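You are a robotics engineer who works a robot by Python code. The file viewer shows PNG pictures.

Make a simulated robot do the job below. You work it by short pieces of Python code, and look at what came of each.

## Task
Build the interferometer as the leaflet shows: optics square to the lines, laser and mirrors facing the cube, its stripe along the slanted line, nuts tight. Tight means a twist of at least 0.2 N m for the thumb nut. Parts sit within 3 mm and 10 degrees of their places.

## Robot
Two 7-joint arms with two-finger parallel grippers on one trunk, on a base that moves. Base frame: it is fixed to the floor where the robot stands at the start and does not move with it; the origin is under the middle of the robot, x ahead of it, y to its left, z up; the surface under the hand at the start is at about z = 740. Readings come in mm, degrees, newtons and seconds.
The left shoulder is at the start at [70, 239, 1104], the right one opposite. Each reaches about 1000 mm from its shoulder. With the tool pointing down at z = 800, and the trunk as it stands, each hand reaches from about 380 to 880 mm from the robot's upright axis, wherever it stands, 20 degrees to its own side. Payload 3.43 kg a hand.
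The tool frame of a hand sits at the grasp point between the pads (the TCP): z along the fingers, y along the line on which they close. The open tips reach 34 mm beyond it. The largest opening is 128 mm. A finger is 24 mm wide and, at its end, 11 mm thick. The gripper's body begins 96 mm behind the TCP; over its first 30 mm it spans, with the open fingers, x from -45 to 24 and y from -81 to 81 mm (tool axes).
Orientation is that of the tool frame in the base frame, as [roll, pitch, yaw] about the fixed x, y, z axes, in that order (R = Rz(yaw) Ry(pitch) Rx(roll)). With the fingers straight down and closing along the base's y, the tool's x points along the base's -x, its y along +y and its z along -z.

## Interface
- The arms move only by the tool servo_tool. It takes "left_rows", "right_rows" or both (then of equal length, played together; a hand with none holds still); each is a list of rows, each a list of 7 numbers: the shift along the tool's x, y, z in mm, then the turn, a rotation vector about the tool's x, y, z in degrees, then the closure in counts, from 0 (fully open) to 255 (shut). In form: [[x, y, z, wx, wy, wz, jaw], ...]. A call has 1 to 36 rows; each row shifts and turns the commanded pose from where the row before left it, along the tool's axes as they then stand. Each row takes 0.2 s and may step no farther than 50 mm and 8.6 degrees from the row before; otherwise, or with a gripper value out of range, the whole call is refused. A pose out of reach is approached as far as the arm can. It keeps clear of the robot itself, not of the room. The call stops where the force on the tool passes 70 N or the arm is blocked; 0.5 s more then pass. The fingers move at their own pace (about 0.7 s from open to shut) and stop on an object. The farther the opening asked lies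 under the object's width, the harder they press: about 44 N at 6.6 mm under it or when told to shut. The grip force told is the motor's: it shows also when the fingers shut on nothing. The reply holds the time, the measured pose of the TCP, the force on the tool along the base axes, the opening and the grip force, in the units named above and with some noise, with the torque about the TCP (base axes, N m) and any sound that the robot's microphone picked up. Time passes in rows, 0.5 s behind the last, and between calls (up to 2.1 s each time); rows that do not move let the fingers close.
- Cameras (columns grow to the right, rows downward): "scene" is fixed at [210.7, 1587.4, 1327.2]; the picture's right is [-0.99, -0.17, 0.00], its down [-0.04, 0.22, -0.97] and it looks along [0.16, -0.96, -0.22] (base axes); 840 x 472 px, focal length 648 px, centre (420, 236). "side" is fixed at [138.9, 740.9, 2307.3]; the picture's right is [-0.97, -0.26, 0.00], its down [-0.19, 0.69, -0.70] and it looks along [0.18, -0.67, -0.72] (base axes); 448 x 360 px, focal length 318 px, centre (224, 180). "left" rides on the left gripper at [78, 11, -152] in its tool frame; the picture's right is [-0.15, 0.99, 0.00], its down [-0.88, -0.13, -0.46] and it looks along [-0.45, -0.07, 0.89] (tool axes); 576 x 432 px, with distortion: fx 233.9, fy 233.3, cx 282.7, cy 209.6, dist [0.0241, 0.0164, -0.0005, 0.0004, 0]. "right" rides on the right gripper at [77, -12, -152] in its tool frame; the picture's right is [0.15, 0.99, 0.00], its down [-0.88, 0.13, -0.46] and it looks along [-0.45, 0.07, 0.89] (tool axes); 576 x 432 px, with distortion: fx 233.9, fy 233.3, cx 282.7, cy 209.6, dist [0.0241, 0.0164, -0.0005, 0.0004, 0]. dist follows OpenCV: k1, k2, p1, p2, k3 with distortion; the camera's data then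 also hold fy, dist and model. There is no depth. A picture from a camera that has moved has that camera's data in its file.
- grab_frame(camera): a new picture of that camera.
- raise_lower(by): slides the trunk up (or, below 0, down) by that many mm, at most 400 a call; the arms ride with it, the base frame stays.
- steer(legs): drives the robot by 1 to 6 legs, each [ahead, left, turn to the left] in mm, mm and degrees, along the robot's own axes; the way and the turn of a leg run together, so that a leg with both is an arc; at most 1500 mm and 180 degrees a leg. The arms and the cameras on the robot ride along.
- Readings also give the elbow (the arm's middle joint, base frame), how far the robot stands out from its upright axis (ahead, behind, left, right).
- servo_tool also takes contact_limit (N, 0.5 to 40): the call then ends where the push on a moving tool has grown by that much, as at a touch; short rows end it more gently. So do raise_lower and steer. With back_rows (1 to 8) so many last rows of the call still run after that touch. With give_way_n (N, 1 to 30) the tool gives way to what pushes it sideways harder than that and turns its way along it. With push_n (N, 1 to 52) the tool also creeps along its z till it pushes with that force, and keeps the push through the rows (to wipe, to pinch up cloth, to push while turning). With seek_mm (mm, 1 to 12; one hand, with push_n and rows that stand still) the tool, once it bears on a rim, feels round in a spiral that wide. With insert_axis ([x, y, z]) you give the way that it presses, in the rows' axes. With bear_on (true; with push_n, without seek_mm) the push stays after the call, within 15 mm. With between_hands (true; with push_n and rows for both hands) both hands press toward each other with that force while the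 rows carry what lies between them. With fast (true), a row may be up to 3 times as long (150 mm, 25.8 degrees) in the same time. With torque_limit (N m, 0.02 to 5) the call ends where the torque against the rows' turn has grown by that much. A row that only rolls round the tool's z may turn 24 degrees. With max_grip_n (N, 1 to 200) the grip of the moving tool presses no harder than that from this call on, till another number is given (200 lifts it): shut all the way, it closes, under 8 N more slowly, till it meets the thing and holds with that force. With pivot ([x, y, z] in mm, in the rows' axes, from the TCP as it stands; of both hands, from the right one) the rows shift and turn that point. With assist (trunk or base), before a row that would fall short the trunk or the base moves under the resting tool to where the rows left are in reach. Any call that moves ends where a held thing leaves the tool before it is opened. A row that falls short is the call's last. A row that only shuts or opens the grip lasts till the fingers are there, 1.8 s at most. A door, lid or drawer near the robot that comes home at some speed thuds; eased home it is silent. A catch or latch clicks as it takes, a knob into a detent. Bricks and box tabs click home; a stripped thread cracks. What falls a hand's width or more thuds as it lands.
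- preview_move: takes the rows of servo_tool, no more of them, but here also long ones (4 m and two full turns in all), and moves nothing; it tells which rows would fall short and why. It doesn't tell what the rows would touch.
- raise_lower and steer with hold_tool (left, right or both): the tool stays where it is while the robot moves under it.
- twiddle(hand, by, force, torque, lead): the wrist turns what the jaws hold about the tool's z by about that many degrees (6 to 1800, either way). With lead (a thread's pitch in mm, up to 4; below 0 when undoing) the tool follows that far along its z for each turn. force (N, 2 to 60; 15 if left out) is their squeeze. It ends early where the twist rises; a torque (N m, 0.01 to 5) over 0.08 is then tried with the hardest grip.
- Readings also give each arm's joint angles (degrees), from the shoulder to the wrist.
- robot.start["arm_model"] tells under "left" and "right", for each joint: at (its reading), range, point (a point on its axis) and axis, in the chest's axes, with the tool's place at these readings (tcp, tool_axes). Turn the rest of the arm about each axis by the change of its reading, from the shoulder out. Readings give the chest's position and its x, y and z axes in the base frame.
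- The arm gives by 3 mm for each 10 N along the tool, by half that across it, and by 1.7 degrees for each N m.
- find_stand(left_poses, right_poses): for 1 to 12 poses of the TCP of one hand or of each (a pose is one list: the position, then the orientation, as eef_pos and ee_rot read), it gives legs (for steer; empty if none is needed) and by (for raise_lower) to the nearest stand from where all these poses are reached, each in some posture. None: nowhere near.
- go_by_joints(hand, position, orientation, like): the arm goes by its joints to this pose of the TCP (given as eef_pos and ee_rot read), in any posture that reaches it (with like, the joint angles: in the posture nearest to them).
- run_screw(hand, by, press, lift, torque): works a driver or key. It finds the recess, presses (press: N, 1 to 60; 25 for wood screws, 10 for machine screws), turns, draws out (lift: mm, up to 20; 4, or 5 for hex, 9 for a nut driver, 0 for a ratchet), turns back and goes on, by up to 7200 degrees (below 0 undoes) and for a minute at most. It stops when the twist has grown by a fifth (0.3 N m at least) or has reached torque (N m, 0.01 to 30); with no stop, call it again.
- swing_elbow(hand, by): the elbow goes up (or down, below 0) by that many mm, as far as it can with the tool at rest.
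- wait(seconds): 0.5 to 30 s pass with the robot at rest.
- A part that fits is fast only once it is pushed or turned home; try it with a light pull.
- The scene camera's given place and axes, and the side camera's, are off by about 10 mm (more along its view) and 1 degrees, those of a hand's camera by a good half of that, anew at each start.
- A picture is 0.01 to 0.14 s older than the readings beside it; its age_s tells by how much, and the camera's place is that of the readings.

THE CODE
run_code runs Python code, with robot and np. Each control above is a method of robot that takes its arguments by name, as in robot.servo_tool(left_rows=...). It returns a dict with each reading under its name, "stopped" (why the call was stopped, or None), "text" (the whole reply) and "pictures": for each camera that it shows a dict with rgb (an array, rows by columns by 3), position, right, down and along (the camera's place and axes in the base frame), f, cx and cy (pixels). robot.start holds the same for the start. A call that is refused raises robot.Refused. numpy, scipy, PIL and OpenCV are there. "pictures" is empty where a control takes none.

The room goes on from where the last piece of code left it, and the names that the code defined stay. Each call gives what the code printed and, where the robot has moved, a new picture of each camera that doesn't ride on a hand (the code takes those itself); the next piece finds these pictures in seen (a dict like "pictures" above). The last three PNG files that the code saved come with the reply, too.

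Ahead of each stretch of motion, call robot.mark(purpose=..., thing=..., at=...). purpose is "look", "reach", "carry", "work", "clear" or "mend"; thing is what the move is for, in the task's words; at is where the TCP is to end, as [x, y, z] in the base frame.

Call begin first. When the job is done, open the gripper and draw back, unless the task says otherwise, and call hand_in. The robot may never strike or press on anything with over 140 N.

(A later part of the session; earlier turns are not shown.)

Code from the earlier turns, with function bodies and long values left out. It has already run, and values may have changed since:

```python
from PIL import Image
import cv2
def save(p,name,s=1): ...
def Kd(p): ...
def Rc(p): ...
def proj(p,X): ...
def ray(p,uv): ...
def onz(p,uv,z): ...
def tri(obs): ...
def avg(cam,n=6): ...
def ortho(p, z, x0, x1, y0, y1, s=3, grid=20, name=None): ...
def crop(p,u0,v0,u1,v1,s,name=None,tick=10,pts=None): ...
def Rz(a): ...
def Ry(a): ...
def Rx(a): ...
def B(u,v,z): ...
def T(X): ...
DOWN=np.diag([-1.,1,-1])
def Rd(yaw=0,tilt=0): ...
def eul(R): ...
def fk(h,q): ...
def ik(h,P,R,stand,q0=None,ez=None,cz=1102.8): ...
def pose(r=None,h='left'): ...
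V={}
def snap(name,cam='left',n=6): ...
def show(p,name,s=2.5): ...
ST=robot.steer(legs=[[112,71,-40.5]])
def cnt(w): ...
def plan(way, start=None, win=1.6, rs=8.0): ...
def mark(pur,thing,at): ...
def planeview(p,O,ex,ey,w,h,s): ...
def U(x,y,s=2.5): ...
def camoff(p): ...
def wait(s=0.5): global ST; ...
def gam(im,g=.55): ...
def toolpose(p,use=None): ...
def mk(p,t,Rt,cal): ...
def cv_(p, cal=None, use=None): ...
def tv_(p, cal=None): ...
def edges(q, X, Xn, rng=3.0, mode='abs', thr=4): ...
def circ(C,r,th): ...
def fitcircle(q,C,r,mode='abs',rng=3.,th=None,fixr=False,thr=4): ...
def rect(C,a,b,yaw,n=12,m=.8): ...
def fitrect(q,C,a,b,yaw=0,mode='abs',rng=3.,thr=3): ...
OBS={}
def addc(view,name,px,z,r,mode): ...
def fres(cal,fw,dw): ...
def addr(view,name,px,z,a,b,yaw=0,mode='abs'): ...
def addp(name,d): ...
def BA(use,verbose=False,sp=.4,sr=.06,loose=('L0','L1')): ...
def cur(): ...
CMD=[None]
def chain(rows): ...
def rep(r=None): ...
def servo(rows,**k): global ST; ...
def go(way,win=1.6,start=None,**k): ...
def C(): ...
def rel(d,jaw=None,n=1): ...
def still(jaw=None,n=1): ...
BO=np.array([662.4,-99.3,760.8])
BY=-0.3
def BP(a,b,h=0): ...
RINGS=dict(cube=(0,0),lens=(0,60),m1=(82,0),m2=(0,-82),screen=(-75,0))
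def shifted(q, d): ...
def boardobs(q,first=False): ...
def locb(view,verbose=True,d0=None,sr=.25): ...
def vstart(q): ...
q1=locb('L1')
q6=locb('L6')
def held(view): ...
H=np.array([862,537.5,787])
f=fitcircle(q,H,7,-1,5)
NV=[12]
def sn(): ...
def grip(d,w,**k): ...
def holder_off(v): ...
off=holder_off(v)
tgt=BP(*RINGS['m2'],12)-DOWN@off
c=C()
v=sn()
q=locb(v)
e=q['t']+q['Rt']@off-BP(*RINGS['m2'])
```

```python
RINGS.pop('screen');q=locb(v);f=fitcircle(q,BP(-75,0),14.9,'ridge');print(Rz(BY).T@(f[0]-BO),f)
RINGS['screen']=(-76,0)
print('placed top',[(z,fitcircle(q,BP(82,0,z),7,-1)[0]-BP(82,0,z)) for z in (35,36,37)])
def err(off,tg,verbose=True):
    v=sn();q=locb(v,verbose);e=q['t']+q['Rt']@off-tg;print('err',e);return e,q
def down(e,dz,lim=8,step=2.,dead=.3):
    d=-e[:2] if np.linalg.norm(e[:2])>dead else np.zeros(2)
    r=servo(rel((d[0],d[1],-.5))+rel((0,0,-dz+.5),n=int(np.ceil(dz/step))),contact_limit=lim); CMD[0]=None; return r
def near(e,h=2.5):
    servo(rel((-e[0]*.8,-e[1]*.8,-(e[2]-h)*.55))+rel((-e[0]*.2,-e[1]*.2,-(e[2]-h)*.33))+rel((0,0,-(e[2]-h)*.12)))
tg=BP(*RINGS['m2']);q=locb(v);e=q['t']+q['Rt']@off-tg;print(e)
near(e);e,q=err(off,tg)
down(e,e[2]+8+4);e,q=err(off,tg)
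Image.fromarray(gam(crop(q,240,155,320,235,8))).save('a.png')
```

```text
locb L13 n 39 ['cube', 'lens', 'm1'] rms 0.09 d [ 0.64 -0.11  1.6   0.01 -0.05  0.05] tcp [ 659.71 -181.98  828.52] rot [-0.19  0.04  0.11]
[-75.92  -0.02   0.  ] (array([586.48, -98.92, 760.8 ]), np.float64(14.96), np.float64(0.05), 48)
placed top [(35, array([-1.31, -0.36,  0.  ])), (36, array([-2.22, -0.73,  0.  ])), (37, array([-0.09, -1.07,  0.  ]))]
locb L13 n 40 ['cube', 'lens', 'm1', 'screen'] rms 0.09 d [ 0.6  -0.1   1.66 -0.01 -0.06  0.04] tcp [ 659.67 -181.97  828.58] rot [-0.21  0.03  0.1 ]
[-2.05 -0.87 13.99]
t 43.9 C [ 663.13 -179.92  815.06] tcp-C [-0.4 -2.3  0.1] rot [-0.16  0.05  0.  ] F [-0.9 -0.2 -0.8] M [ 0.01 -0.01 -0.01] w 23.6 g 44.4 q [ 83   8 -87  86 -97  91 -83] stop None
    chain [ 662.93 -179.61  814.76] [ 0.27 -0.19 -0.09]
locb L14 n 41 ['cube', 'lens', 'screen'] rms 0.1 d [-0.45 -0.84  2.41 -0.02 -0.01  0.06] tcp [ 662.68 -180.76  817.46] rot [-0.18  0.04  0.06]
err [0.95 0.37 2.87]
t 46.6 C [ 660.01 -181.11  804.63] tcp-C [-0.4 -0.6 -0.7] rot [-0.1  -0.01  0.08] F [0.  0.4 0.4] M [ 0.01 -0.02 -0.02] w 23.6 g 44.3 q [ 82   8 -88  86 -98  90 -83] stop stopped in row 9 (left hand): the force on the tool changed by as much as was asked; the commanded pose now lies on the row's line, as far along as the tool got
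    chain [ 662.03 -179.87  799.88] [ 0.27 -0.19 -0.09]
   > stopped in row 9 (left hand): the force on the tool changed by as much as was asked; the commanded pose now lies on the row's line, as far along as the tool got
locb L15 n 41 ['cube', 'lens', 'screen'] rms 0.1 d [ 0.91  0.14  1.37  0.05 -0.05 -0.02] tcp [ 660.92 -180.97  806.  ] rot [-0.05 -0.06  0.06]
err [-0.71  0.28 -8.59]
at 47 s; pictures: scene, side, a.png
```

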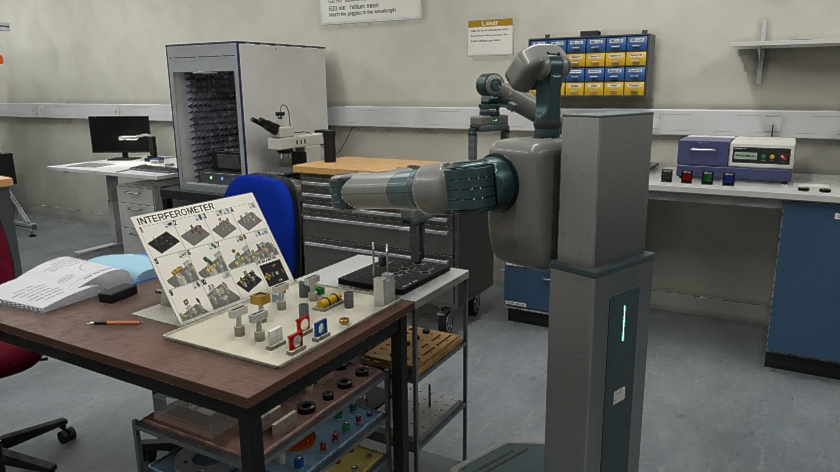

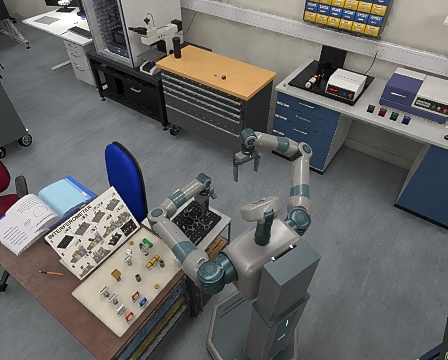

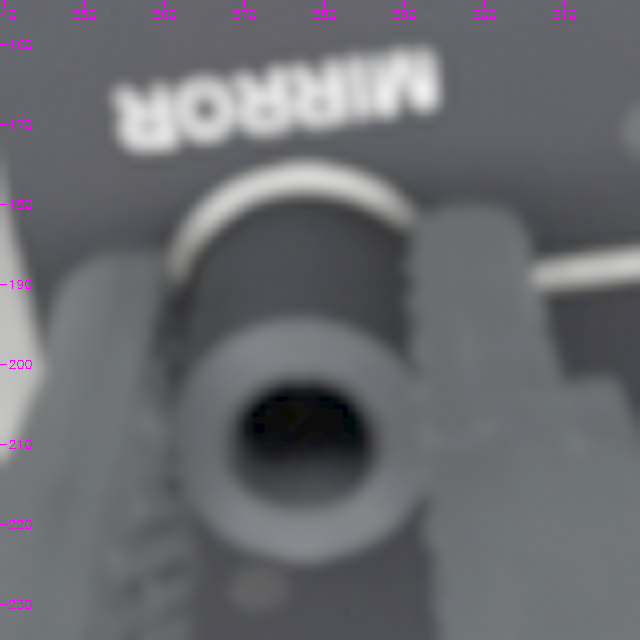

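```python
q3=cv_('L3_2');q6=locb('L6',0);q1=locb('L1',0);q4=cv_('L4b');q11=cv_('L11');q0=cv_('L0')
print('clamp a',tri([(q3,U(133,331)),(q6,U(1326,366))]));print('clamp b',tri([(q3,U(199,447)),(q6,U(1284,466)),(q4,U(16,525))]))
print('nut2',tri([(q3,U(377,521)),(q6,U(1369,532)),(q4,U(275,611))]))
print('H3',tri([(q3,OBS['L3_2','H3']),(q1,OBS['L1','H3'])]))
print('M1',tri([(q3,OBS['L3_2','M1']),(q1,OBS['L1','M1'])]))
print('G corner',tri([(q3,U(818,258)),(q4,U(861,298)),(q11,U(103,220,2))]))
print('G corner',tri([(q3,U(702,280)),(q4,U(690,328)),(q1,U(1408,301))]))
print('cube',tri([(q3,U(410,426)),(q4,U(305,503)),(q1,U(1093,451))]),tri([(q3,U(487,461)),(q4,U(410,545)),(q1,U(1144,461))]))
a=ortho(q3,762,730,900,150,330,4,10);b=ortho(q6,762,730,900,120,300,4,10)
Image.fromarray(np.hstack([a,b])).save('a.png')
```

```text
clamp a (array([770.56, 182.9 , 763.73]), [array([-0.6, -2.2]), array([-0.7,  1.9])])
clamp b (array([818.8 , 180.81, 763.78]), [array([ 0.1, -1.4]), array([-0.2,  1.6]), array([-0.5, -0.4])])
nut2 (array([866.43, 236.61, 758.54]), [array([ 0.3, -1.1]), array([-0. ,  1.1]), array([-0.4, -0.2])])
H3 (array([796.57, 223.44, 786.19]), [array([ 0.3, -1.6]), array([0.1, 0.9])])
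M1 (array([754.69, 233.89, 812.03]), [array([ 0.2, -2.3]), array([-0. ,  1.1])])
G corner (array([779.43, 443.15, 816.14]), [array([ 0.5, -0.7]), array([-0.9,  2. ]), array([-0.4, -1.1])])
G corner (array([778.82, 408.95, 814.13]), [array([ 1.5, -2.9]), array([-0.2, -1.3]), array([-1.2,  2.4])])
cube (array([820.9 , 275.69, 767.4 ]), [array([ 0.6, -2. ]), array([-0.1, -2.3]), array([0.3, 2.3])]) (array([840.78, 303.59, 770.05]), [array([ 0.5, -1.3]), array([-0.3, -0.6]), array([0.1, 1.1])])
at 47 s; pictures: a.png
```

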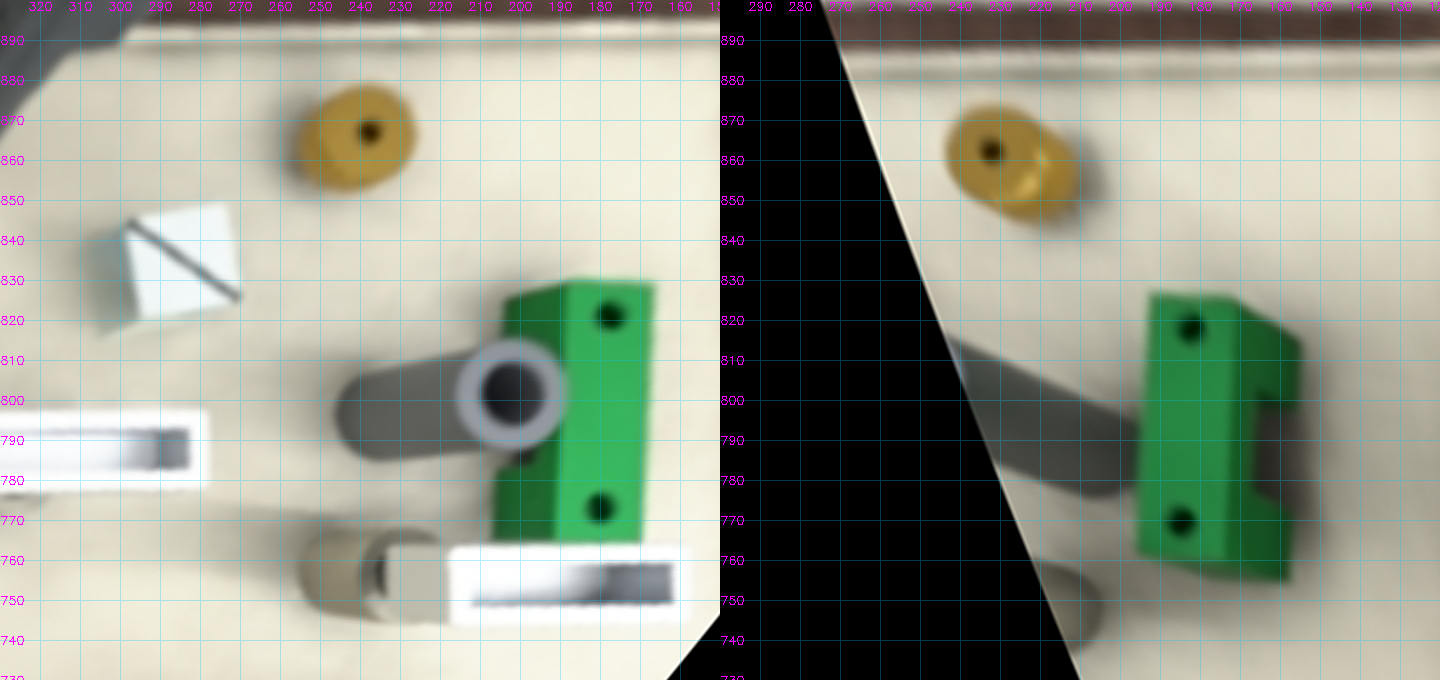

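```python
H=np.array([796,223.8,787]); c=C()
mark('clear','post holder',(c[0],c[1],880)); servo(still(cnt(42)))
mark('reach','post holder',(H[0],H[1],803))
go([((c[0],c[1],875),Rd(0),35),((760,20,885),Rd(0),48),((H[0],H[1],880),Rd(0),48),((H[0],H[1],807),Rd(0),25)],win=2.2)
v=sn();q=cv_(v);f=fitcircle(q,H,7,-1,5);print(f,f[0]-q['t']);show(q,'a.png',2)
```

```text
t 47.2 C [ 659.63 -180.63  804.49] tcp-C [-0.6 -0.7  0.1] rot [-0.03  0.01  0.08] F [-0.6 -1.  -0.5] M [0.01 0.01 0.02] w 41.5 g 0.0 q [ 82   8 -88  86 -98  90 -83] stop None
    chain [ 660.01 -181.11  804.63] [-0.1  -0.01  0.08]
   > left_mean force: [0.22, 0.28, 0.17]
aim [796.  223.8 807. ]
t 51.7 C [799.13 221.   806.41] tcp-C [-1.   0.5 -1.2] rot [-0.19 -0.05  0.08] F [-0.2  0.7  0.2] M [-0.01  0.03 -0.01] w 41.5 g 0.0 q [  79   57  -84  100  -96   88 -117] stop None
    chain [796.41 223.31 806.73] [-0.07 -0.02 -0.  ]
(array([797.35, 222.62, 787.  ]), np.float64(9.26), np.float64(0.66), 35) [ -1.78   1.61 -19.41]
at 52 s; pictures: scene, side, a.png
```

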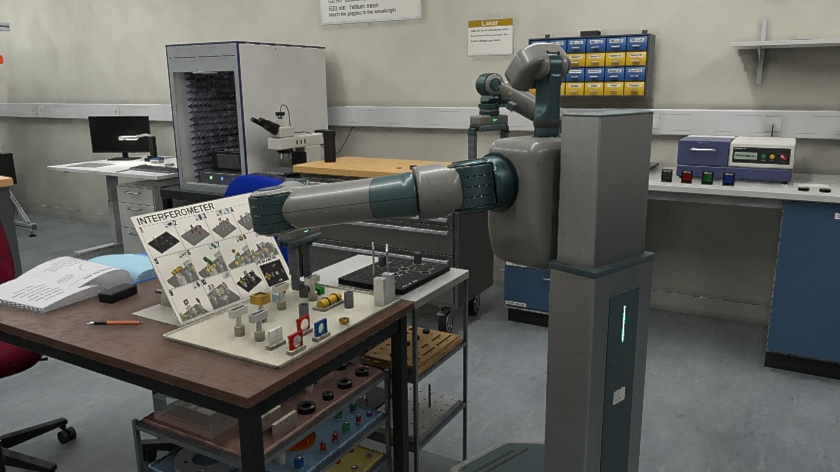

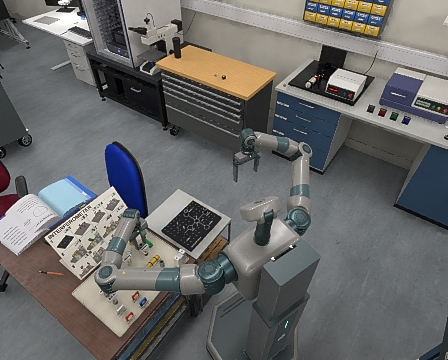

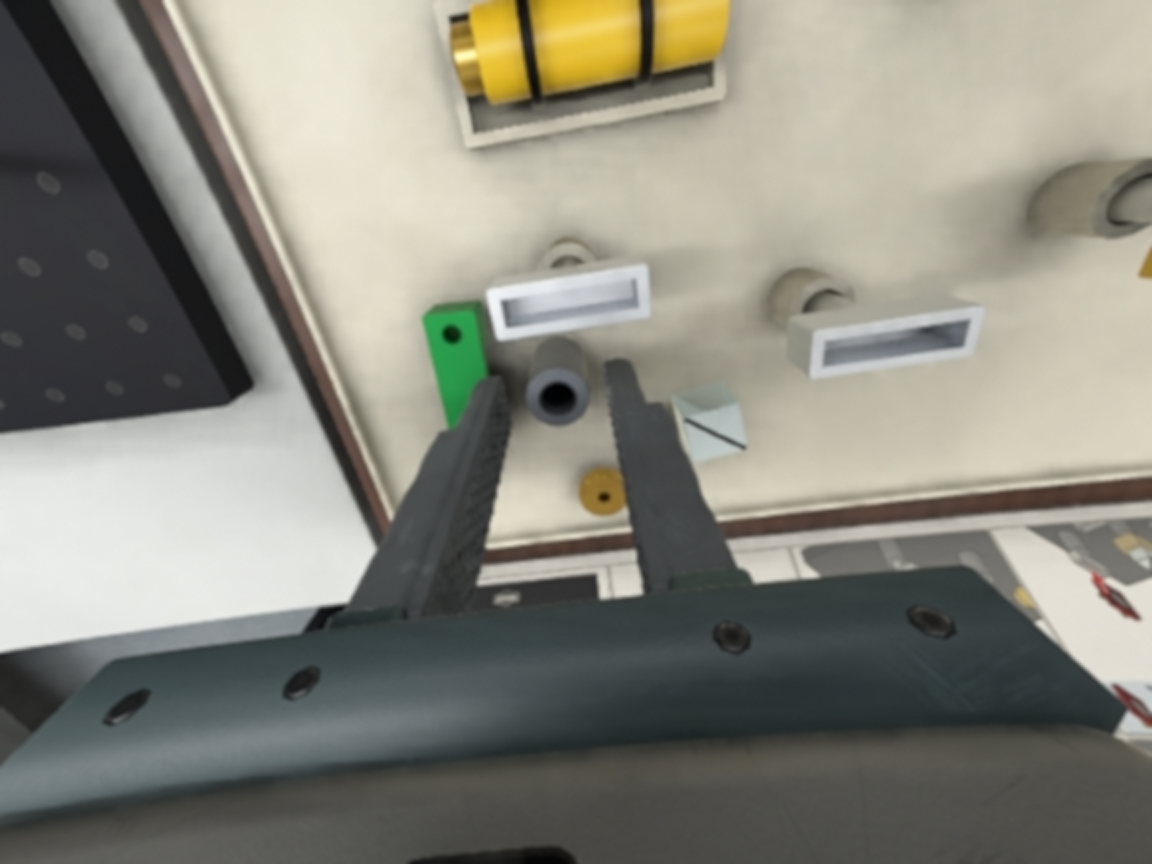

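```python
def findcircle(q,H,r,mode,span=4,tol=.6):
    best=None
    for a in np.arange(-span,span+.1,2):
        for b in np.arange(-span,span+.1,2):
            f=fitcircle(q,np.array(H)+[a,b,0],r,mode,2.2)
            if f and abs(f[1]-r)<tol:
                sc=f[2]+(48-f[3])*.02
                if best is None or sc<best[0]: best=(sc,f)
    return best and best[1]
def holder_off(v):
    q=cv_(v); zt=q['t'][2]-787; t=tv_(v); f=findcircle(t,[0,0,zt],6.9,1,2); b=fitcircle(t,[f[0][0],0,zt+44],12,'abs',3,th=np.linspace(-1,1,20),fixr=True,thr=1.5)
    print('in hand',f,b); return np.array([(f[0][0]+b[0][0])/2-.3,-.15,zt+43.7])
f=findcircle(q,H,6.9,-1);d=f[0]-q['t'];print(f,d)
grip((d[0]*.8,d[1]*.6,-5),36)
v=sn(); off=holder_off(v); assert 21<ST['left_grip_width']<26
tg=BP(*RINGS['cube']);tgt=tg+[0,0,11]-DOWN@off; c=C()
mark('carry','post holder',tgt-[0,0,20])
go([((c[0],c[1],885),Rd(0),38),((765,10,890),Rd(0),48),((tgt[0],tgt[1],880),Rd(0),45),(tgt,Rd(0),22)],win=2.2)
e,q=err(off,tg);show(q,'a.png',2)
assert np.linalg.norm(e[:2])<6 and e[2]>5
near(e*[.8,.8,1]);e,q=err(off,tg)
down(e*[.5,.5,1],e[2]+8+4,dead=.2);e,q=err(off,tg)
Image.fromarray(gam(crop(q,240,155,320,235,8))).save('b.png')
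```

```text
(array([794.58, 222.31, 787.  ]), np.float64(6.93), np.float64(0.09), 48) [ -4.55   1.31 -19.41]
t 52.9 C [795.69 222.82 801.98] tcp-C [-0.7 -0.3 -0.2] rot [0.03 0.15 0.13] F [ 0.  -0.6 -0.1] M [ 0.01  0.   -0.05] w 23.5 g 44.6 q [  79   57  -84  101  -97   88 -116] stop None
    chain [792.76 224.11 801.74] [-0.07 -0.02 -0.  ]
   > left_mean force: [0.06, 0.07, -0.07]
in hand (array([ 0.55, -0.02, 14.98]), np.float64(6.92), np.float64(0.1), 48) (array([-0.01,  0.2 , 58.98]), np.float64(12.0), np.float64(0.47), 15)
aim [662.37 -99.15 830.48]
t 56.9 C [656.74 -97.58 829.24] tcp-C [ 0.2 -1.5  0.2] rot [-0.06 -0.02 -0.5 ] F [-0.7 -0.6  0.6] M [0.   0.04 0.01] w 23.5 g 44.0 q [ 84  19 -86 101 -96  93 -80] stop None
    chain [658.63 -97.5  830.36] [-0.09 -0.18 -0.13]
locb L18 n 40 ['lens', 'screen'] rms 0.09 d [ 1.02 -0.44  1.59  0.01 -0.05  0.12] tcp [657.76 -98.02 830.84] rot [-0.05 -0.07 -0.38]
err [-4.53  1.08 11.35]
t 58.0 C [663.96 -98.48 819.17] tcp-C [-0.8 -0.7 -0.1] rot [-0.09 -0.11 -0.43] F [-0.3 -0.2 -0.4] M [0.   0.   0.01] w 23.5 g 44.1 q [ 83  19 -87  99 -97  92 -81] stop None
    chain [662.29 -98.35 821.52] [-0.09 -0.18 -0.13]
locb L19 n 43 ['lens', 'screen'] rms 0.11 d [-0.47  0.21  2.3   0.07  0.05  0.03] tcp [663.49 -98.27 821.47] rot [-0.02 -0.06 -0.39]
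err [1.18 0.86 1.98]
t 59.9 C [662.99 -99.42 809.53] tcp-C [-1.1 -0.7 -0.3] rot [-0.11  0.06 -0.4 ] F [ 0.8 -0.   3.1] M [ 0.01  0.04 -0.04] w 23.5 g 43.6 q [ 82  19 -87  99 -98  91 -81] stop None
    chain [661.72 -98.79 807.53] [-0.09 -0.18 -0.13]
locb L20 n 43 ['lens', 'screen'] rms 0.09 d [-0.25  0.32  1.53  0.1  -0.11  0.  ] tcp [662.74 -99.1  811.06] rot [-0.   -0.05 -0.4 ]
err [ 0.42  0.05 -8.42]
at 60 s; pictures: scene, side, a.png, b.png
```

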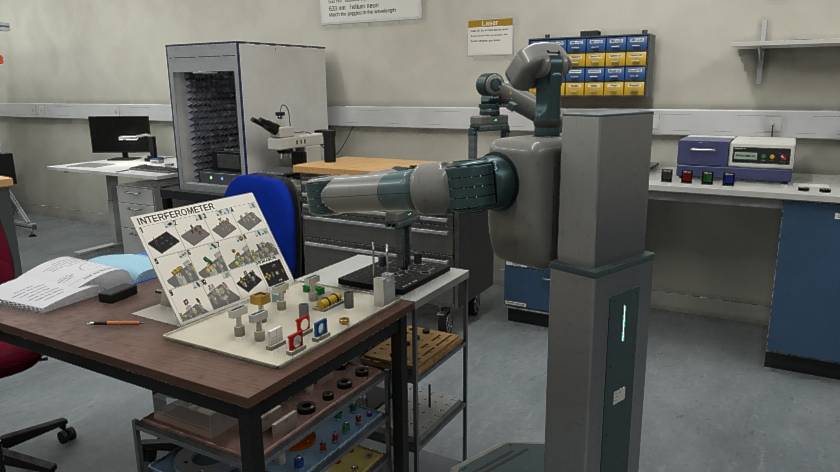

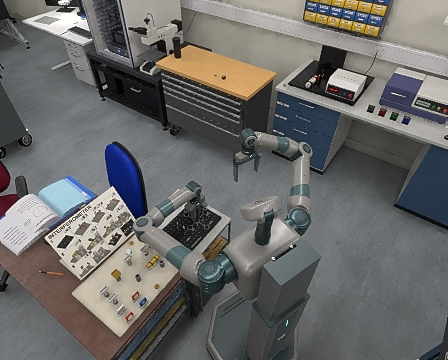

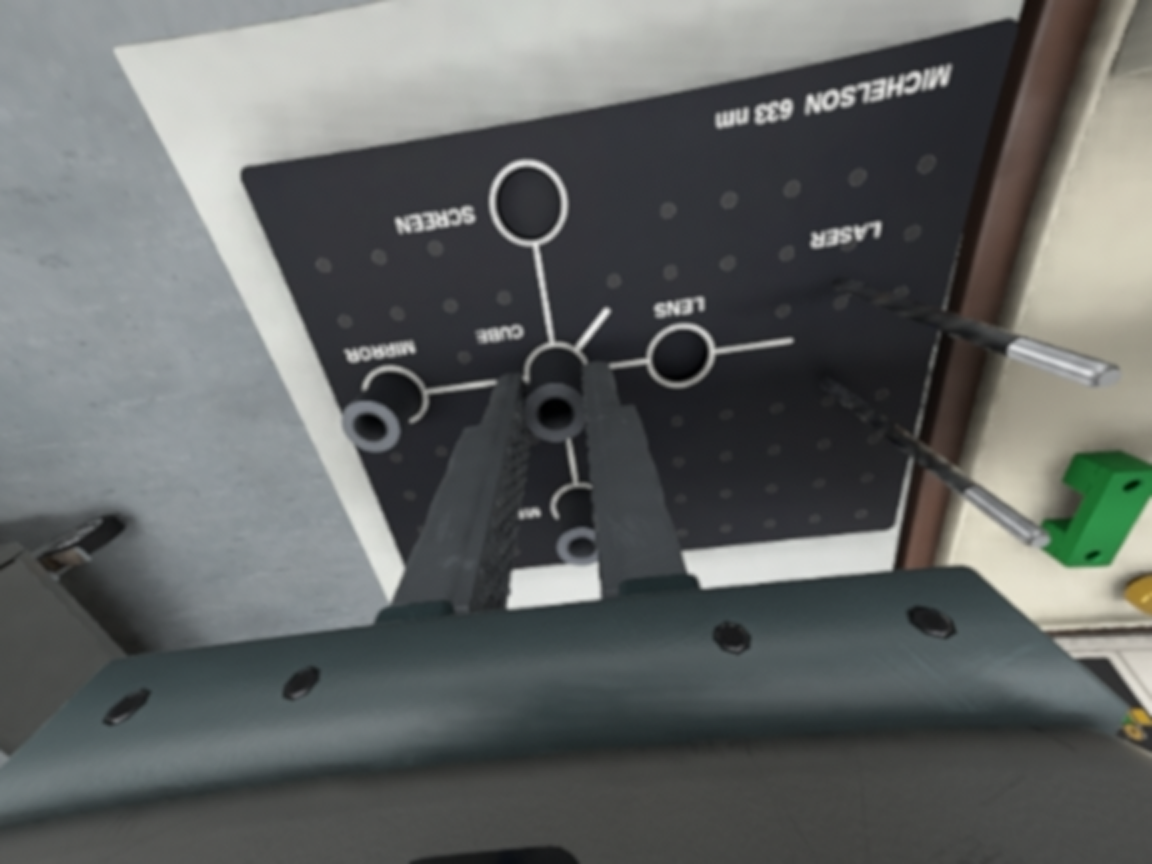

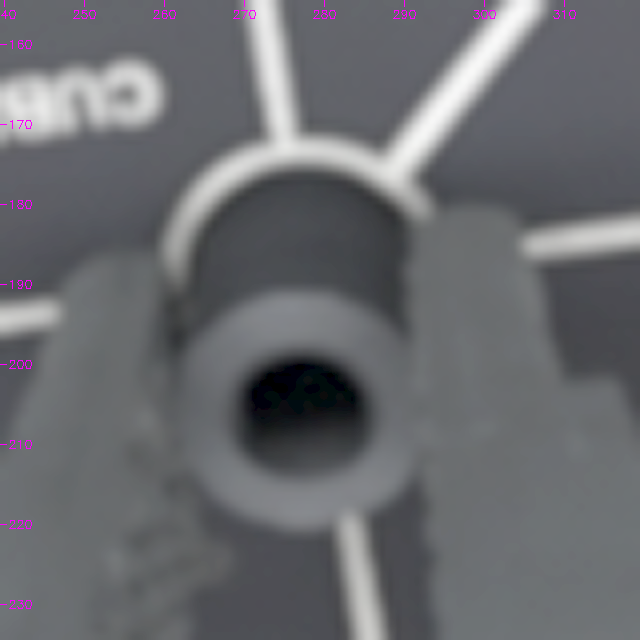

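```python
def fetch_holder(H,zc,via=()):
    c=C(); mark('clear','post holder',(c[0],c[1],zc)); servo(still(cnt(46)))
    mark('reach','post holder',(H[0],H[1],797))
    go([((c[0],c[1],zc),Rd(0),38)]+[(x,Rd(0),48) for x in via]+[((H[0],H[1],880),Rd(0),48),((H[0],H[1],803),Rd(0),25)],win=2.2)
    v=sn();q=cv_(v);f=findcircle(q,H,6.9,-1,6);d=f[0]-q['t'];print(v,f,d);show(q,'a.png',2);return d,q
d,q=fetch_holder(np.array([673,366,787.]),935,[(665,90,935)])
```

```text
t 60.5 C [663.67 -98.62 805.88] tcp-C [-0.6 -2.6  1.1] rot [ 0.05  0.08 -0.39] F [0.4 0.3 0.3] M [ 0.02 -0.02 -0.01] w 45.5 g 0.0 q [ 82  19 -87  99 -98  91 -81] stop None
    chain [662.99 -99.42 809.53] [-0.11  0.06 -0.4 ]
   > left_mean force: [-0.33, 0.45, 1.14]
aim [673. 366. 803.]
t 65.4 C [671.53 366.07 804.61] tcp-C [-1.4 -0.2 -0.1] rot [-0.15 -0.06  0.13] F [ 0.4  0.1 -0.4] M [-0.   -0.02  0.02] w 45.5 g 0.1 q [  72   83  -81  124  -97   84 -119] stop None
    chain [672.41 365.19 805.4 ] [-0.15 -0.01 -0.01]
L21 (array([673.84, 364.5 , 787.  ]), np.float64(6.94), np.float64(0.07), 48) [  2.31  -1.57 -17.61]
at 65 s; pictures: scene, side, a.png
```

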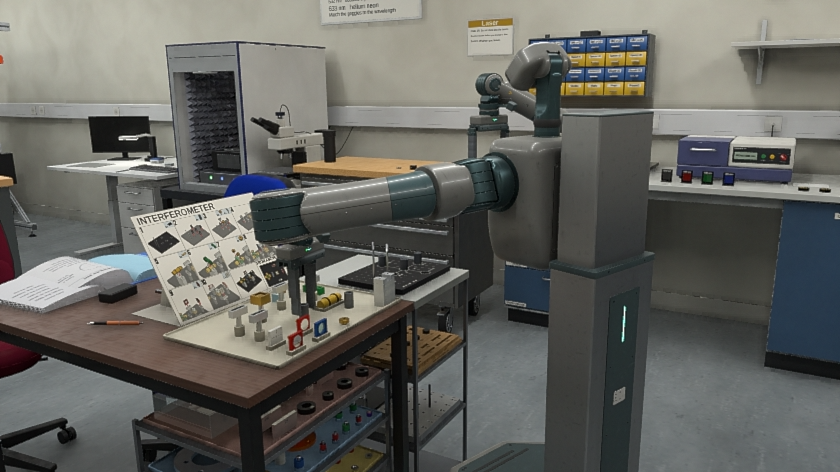

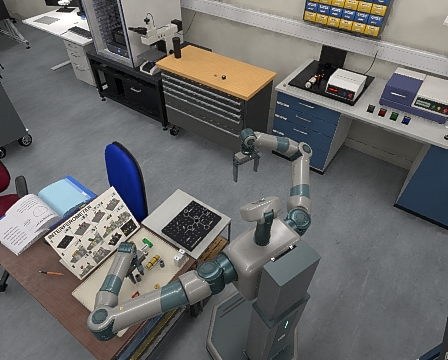

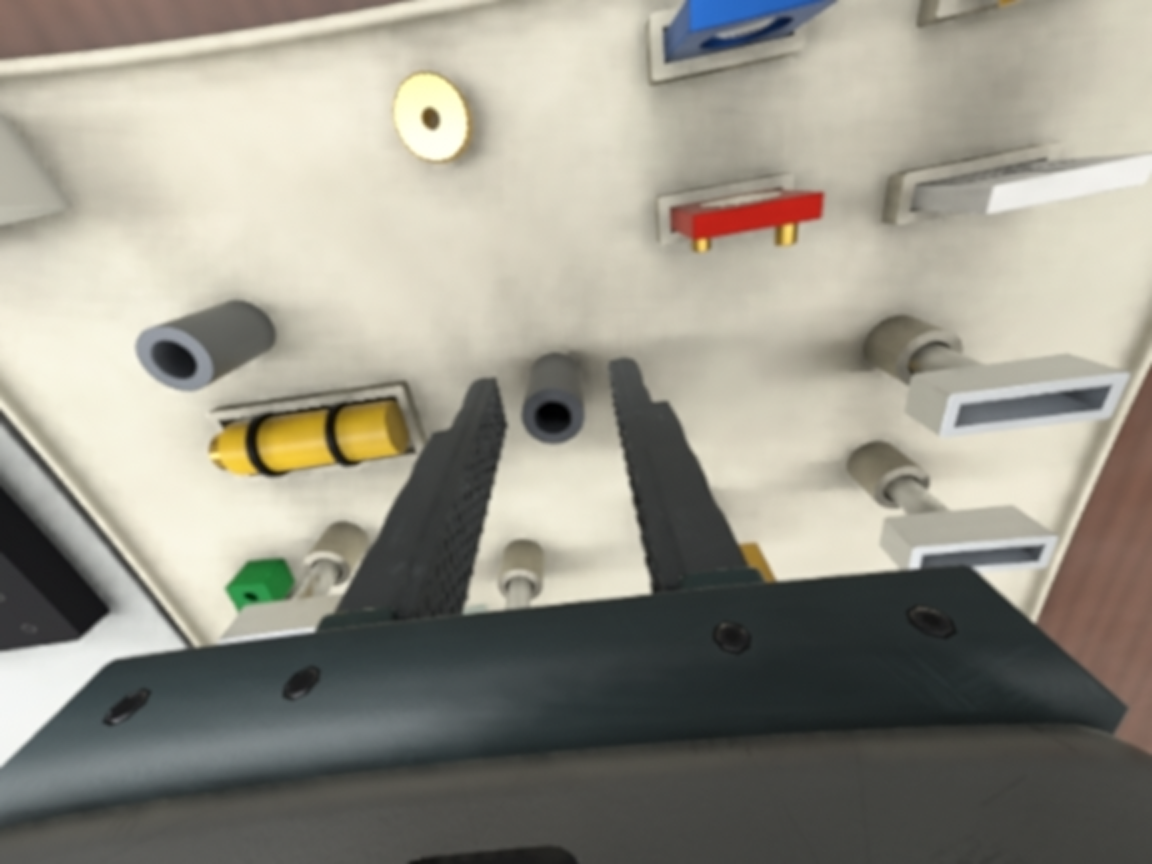

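```python
print('H1',findcircle(q,onz(q,U(174,360,2),787)[0],6.9,-1,2))
def put_holder(d,name,zc,via):
    global off,tg,e,q
    grip((d[0]*.7,d[1]*.6,d[2]+11),36)
    v=sn(); off=holder_off(v); assert 21<ST['left_grip_width']<26
    tg=BP(*RINGS[name]);tgt=tg+[0,0,11]-DOWN@off; c=C()
    mark('carry','post holder',tgt-[0,0,20])
    go([((c[0],c[1],880),Rd(0),38)]+[(x,Rd(0),48) for x in via]+[((tgt[0],tgt[1],zc),Rd(0),42),(tgt,Rd(0),24)],win=2.2)
    e,q=err(off,tg);show(q,'a.png',2)
    assert np.linalg.norm(e[:2])<7 and e[2]>5
    near(e*[.7,.7,1]);e,q=err(off,tg)
    down(e*[.5,.5,1],e[2]+8+6,lim=6,dead=.2);e,q=err(off,tg)
    Image.fromarray(gam(crop(q,240,155,320,235,8))).save('b.png')
put_holder(d,'lens',952,[(665,110,952)])
```

```text
H1 (array([631.41, 233.81, 787.  ]), np.float64(7.11), np.float64(0.1), 48)
t 66.6 C [672.87 364.98 798.49] tcp-C [-0.1 -0.9 -1.3] rot [ 0.   -0.29  0.09] F [ 0.5 -0.1  0.3] M [-0.03  0.01  0.  ] w 23.6 g 44.0 q [  72   82  -82  124  -98   83 -119] stop None
    chain [674.02 364.24 798.8 ] [-0.15 -0.01 -0.01]
   > left_mean force: [0.1, -0.03, 0.04]
in hand (array([-1.05,  0.  , 11.49]), np.float64(6.91), np.float64(0.19), 48) (array([-1.21, -0.29, 55.49]), np.float64(12.0), np.float64(0.19), 20)
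aim [661.28 -39.15 826.99]
t 71.9 C [662.66 -38.7  825.92] tcp-C [-0.3 -0.5 -1.3] rot [-0.24  0.02  0.15] F [-0.6  0.5 -0.3] M [-0.02 -0.02 -0.01] w 23.5 g 43.8 q [ 82  27 -86 108 -97  92 -80] stop None
    chain [661.88 -39.79 828.45] [-0.16  0.27 -0.1 ]
locb L23 n 42 ['m2', 'screen'] rms 0.09 d [-0.36 -0.7   1.89  0.13 -0.    0.02] tcp [662.3  -39.4  827.82] rot [-0.11  0.01  0.18]
err [ 1.01 -0.35 11.82]
t 72.9 C [662.09 -37.93 816.88] tcp-C [-0.8 -1.5  0.2] rot [-0.19 -0.03  0.11] F [-0.9 -0.1 -0.8] M [ 0.01 -0.05  0.  ] w 23.5 g 44.3 q [ 82  27 -86 108 -97  92 -80] stop None
    chain [661.13 -39.53 819.13] [-0.16  0.27 -0.1 ]
locb L24 n 43 ['cube', 'm2', 'screen'] rms 0.07 d [-0.37 -1.21  2.39  0.06  0.06  0.06] tcp [661.72 -39.14 819.27] rot [-0.13  0.03  0.17]
err [ 0.42 -0.11  3.28]
t 75.2 C [662.13 -38.73 808.57] tcp-C [-1.7 -2.2 -0.2] rot [-0.15  0.12  0.1 ] F [-0.7 -0.3  0. ] M [ 0.04 -0.01  0.02] w 23.5 g 44.1 q [ 81  27 -86 107 -98  92 -80] stop stopped in row 9 (left hand): the force on the tool changed by as much as was asked; the commanded pose now lies on the row's line, as far along as the tool got
    chain [660.83 -39.46 801.85] [-0.16  0.27 -0.1 ]
   > stopped in row 9 (left hand): the force on the tool changed by as much as was asked; the commanded pose now lies on the row's line, as far along as the tool got
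locb L25 n 43 ['m2', 'screen'] rms 0.08 d [-0.43 -0.62  2.15  0.07 -0.06  0.08] tcp [661.7  -39.35 810.72] rot [-0.08  0.06  0.17]
err [ 0.37 -0.27 -5.27]
at 75 s; pictures: scene, side, a.png, b.png
```

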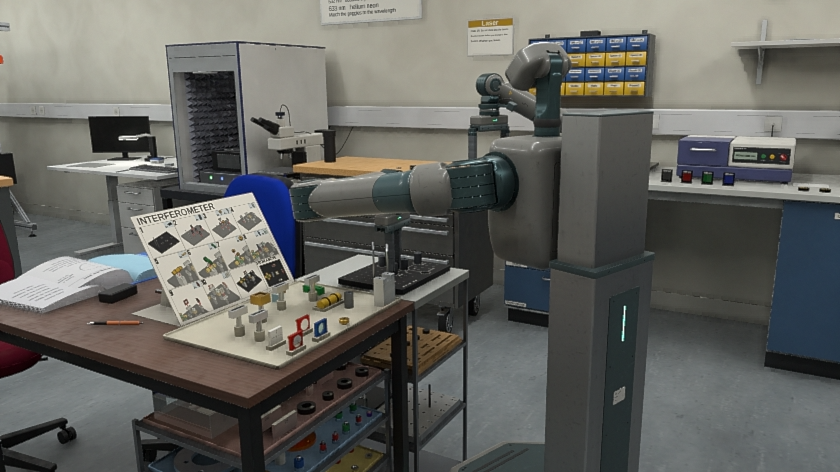

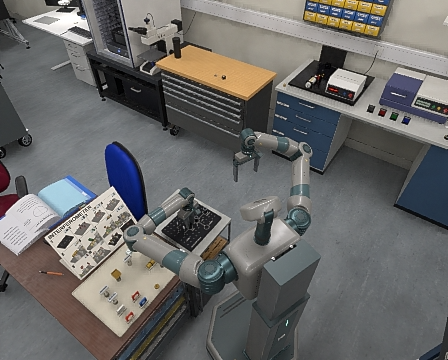

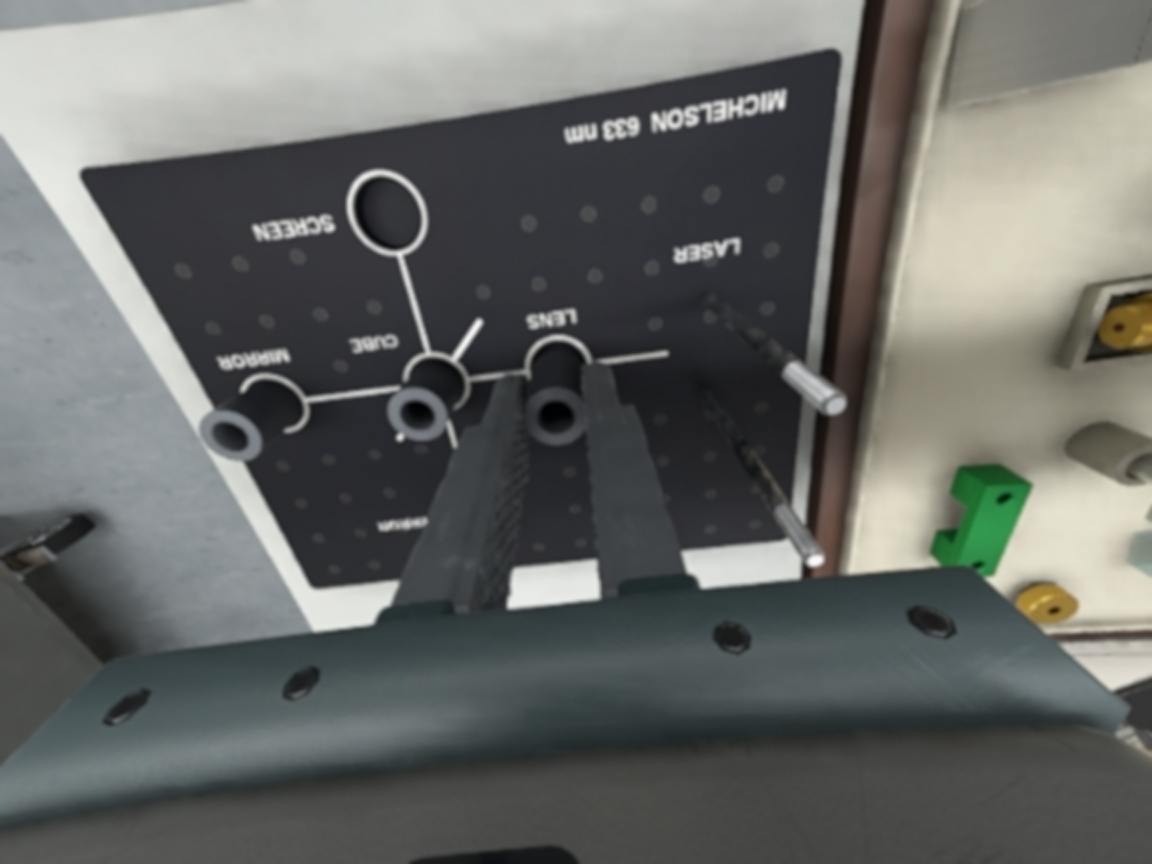

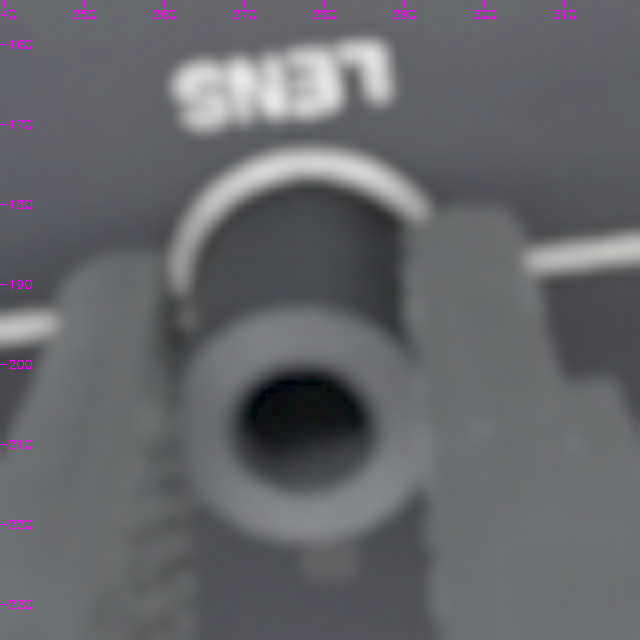

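```python
mark('work','post holder',C()-[0,0,3])
servo(rel((0,0,-5),n=3)+still(n=2));e,q=err(off,tg)
```

```text
t 76.2 C [662.82 -38.61 808.71] tcp-C [-2.2 -1.7 -0.5] rot [-0.32 -0.25  0.14] F [ 0.5 -0.9 11.2] M [-0.01 -0.04 -0.01] w 23.5 g 43.7 q [ 81  27 -86 107 -98  91 -81] stop None
    chain [662.13 -38.73 803.57] [-0.15  0.12  0.1 ]
   > left_mean force: [-0.52, -0.11, 10.11]
locb L26 n 43 ['m2', 'screen'] rms 0.08 d [-0.99 -0.14  1.82  0.07  0.05  0.03] tcp [661.83 -38.76 810.53] rot [-0.26 -0.2   0.16]
err [ 0.75  0.15 -5.45]
at 76 s; pictures: scene, side
```

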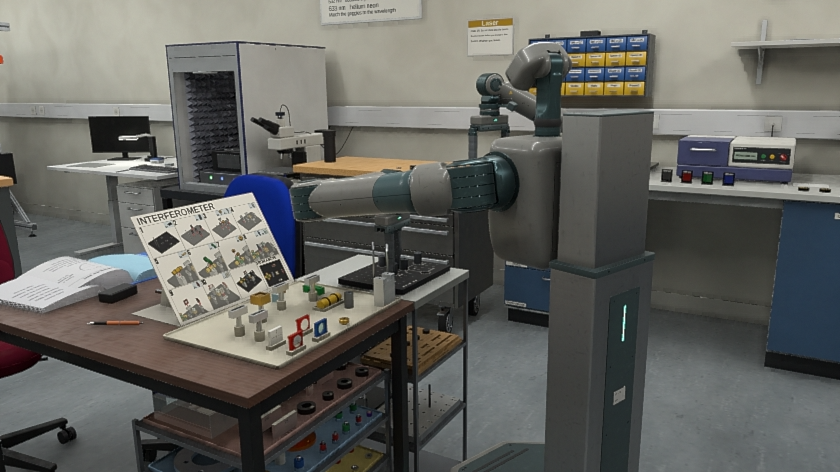

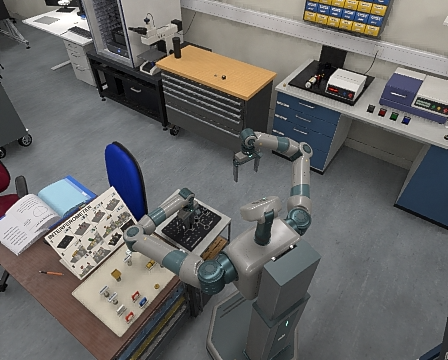

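```python
ims=[]
for v in('L13','L15','L9'):
    q=locb(v,0); row=[]
    for n in('lens','cube','screen' if v!='L9' else 'm2'):
        c=BP(*RINGS[n]); im=ortho(q,BO[2],c[0]-20,c[0]+20,c[1]-20,c[1]+20,10,0)[:399,:399]
        im=np.clip(im.astype(float)*3.2,0,255).astype(np.uint8).copy()
        for dep,col in((8,(0,255,0)),(0,(255,0,0))):
            X=onz(q,proj(q,circ(c-[0,0,dep],12.6,np.linspace(0,6.28,30))),BO[2])
            for x in X: cv2.circle(im,(int((c[1]+20-x[1])*10),int((c[0]+20-x[0])*10)),1,col,-1)
        row.append(im)
    ims.append(np.hstack(row))
Image.fromarray(np.vstack(ims)).save('a.png')
Image.fromarray(np.hstack([gam(crop(V[v],255,165,300,230,8)) for v in('L10','L15','L20','L26')])).save('b.png')
crop(avg('scene'),350,225,440,295,14,'c.png')
```

```text
at 76 s; pictures: a.png, b.png, c.png
```

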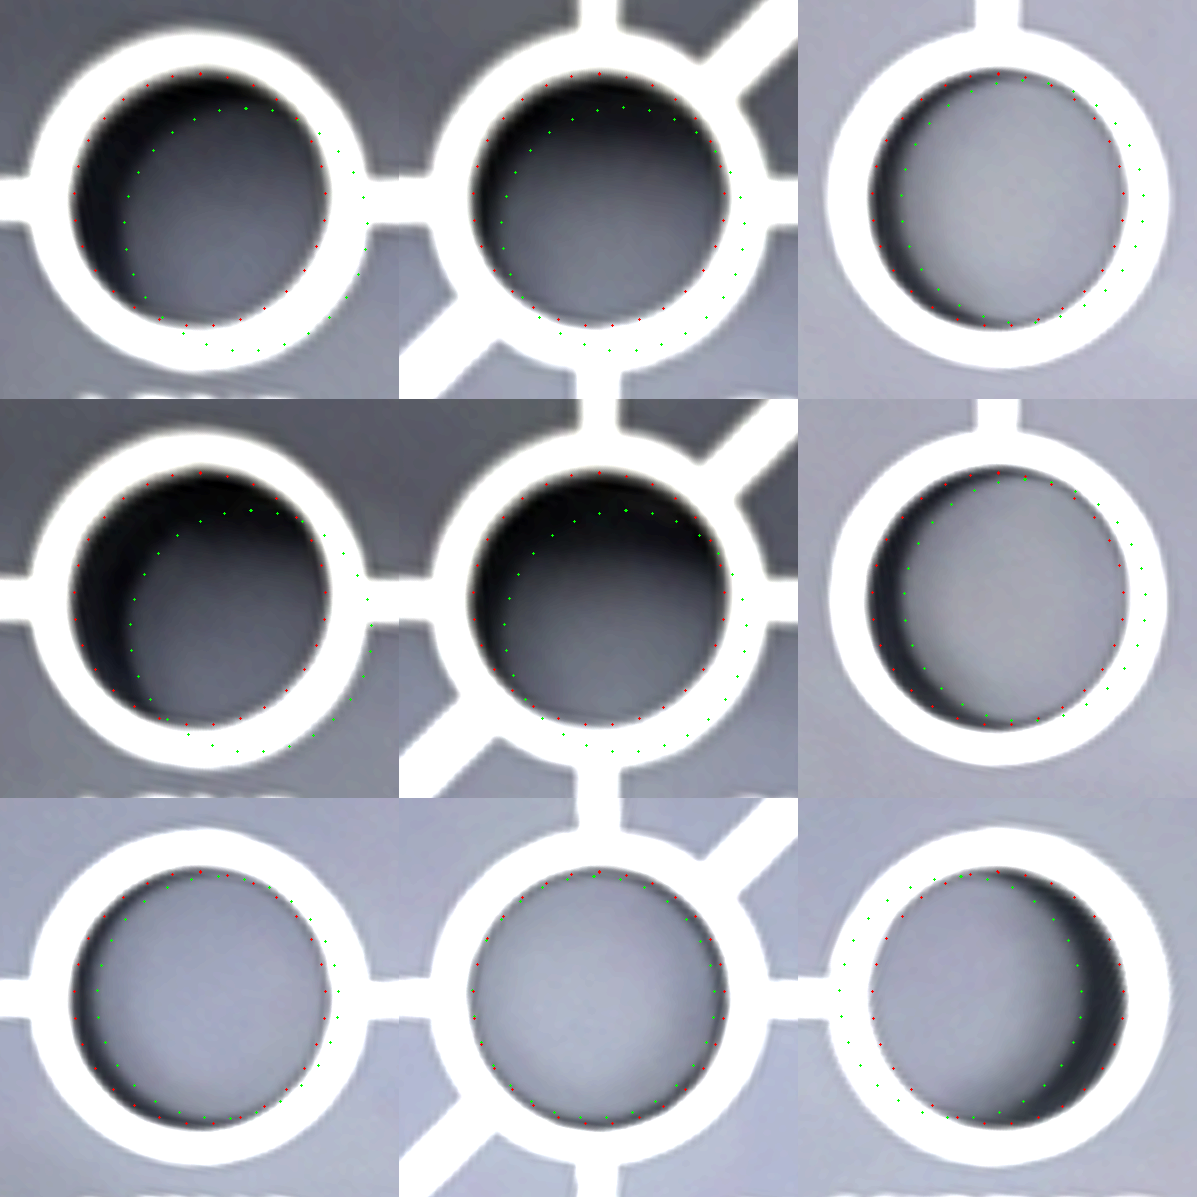

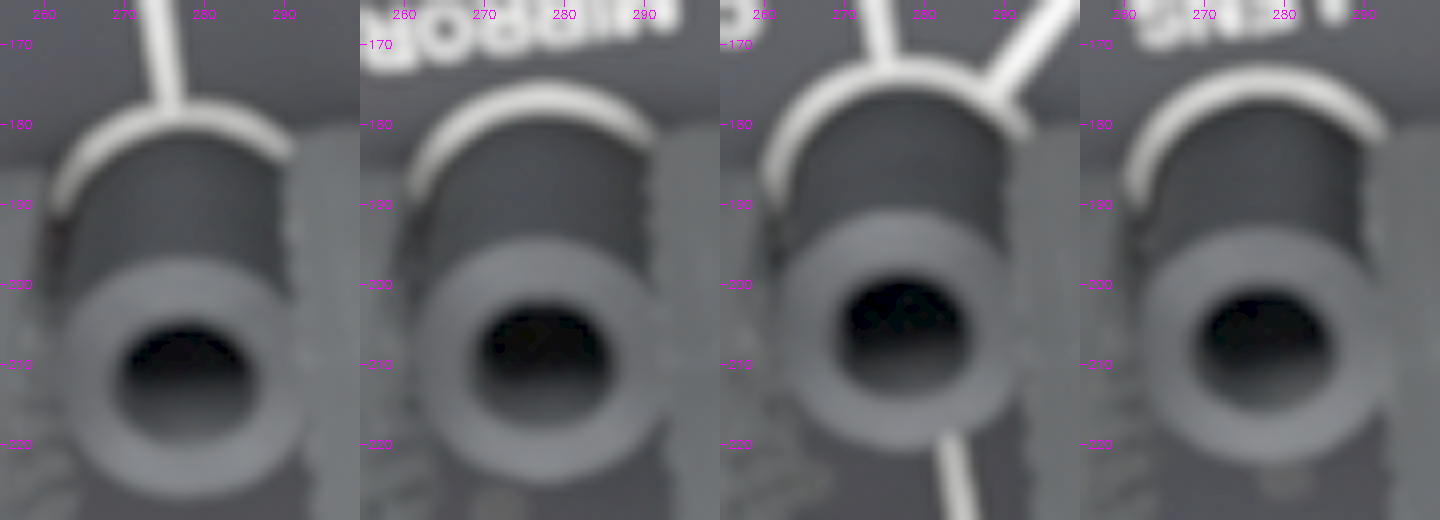

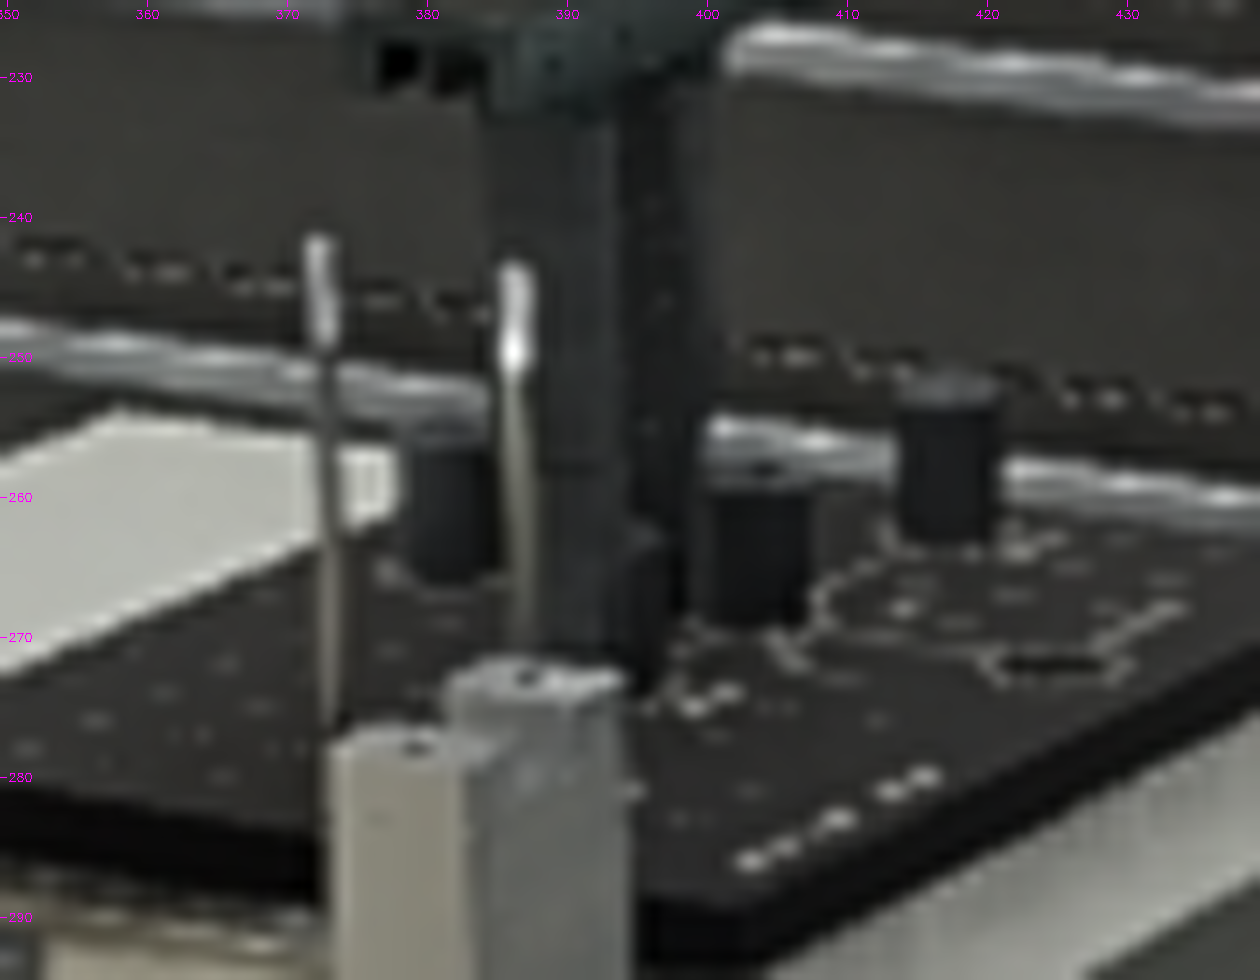

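```python
def topobs(v,name,h=35.7,r=6.9,span=2):
    q=locb(v,0) if isinstance(v,str) else v; f=findcircle(q,BP(*RINGS[name],h),r,-1,span)
    return (q,proj(q,f[0])[0],f) if f else None
o26=topobs('L26','lens');print(o26[2])
c=C(); mark('clear','post holder',(c[0],c[1],935)); servo(rel((0,0,4))+still(cnt(46)))
v=sn();o27=topobs(v,'lens');print(o27[2],BP(*RINGS['lens']))
H=np.array([631,234,787.])
mark('reach','post holder',(H[0],H[1],797))
go([((c[0],c[1],935),Rd(0),38),((645,90,935),Rd(0),48),((H[0],H[1],890),Rd(0),48),((H[0],H[1],803),Rd(0),25)],win=2.2)
v=sn();q=cv_(v);f=findcircle(q,H,6.9,-1,6);d=f[0]-q['t'];print(v,f,d);show(q,'a.png',2)
```

```text
(array([662.47, -38.86, 796.5 ]), np.float64(6.9), np.float64(0.11), 48)
t 77.0 C [662.11 -37.94 808.08] tcp-C [-1.  -2.1  0. ] rot [-0.04 -0.06  0.14] F [-0.5 -0.3  0.3] M [ 0.02 -0.    0.01] w 46.3 g 0.1 q [ 81  27 -87 108 -98  92 -80] stop None
    chain [662.16 -38.75 807.57] [-0.15  0.12  0.1 ]
(array([662.43, -38.92, 796.5 ]), np.float64(6.92), np.float64(0.13), 48) [662.71 -39.3  760.8 ]
aim [631. 234. 803.]
t 81.3 C [628.11 234.42 799.7 ] tcp-C [ 0.9 -0.3  0.1] rot [-0.17 -0.05  0.09] F [-0.4 -0.8  0.5] M [-0.02 -0.02 -0.01] w 46.3 g 0.2 q [  74   67  -84  133 -100   88  -95] stop None
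    chain [631.22 233.2  802.06] [-0.11  0.18 -0.04]
L28 (array([628.83, 233.81, 787.  ]), np.float64(6.91), np.float64(0.09), 48) [  0.72  -0.61 -12.7 ]
at 81 s; pictures: scene, side, a.png
```

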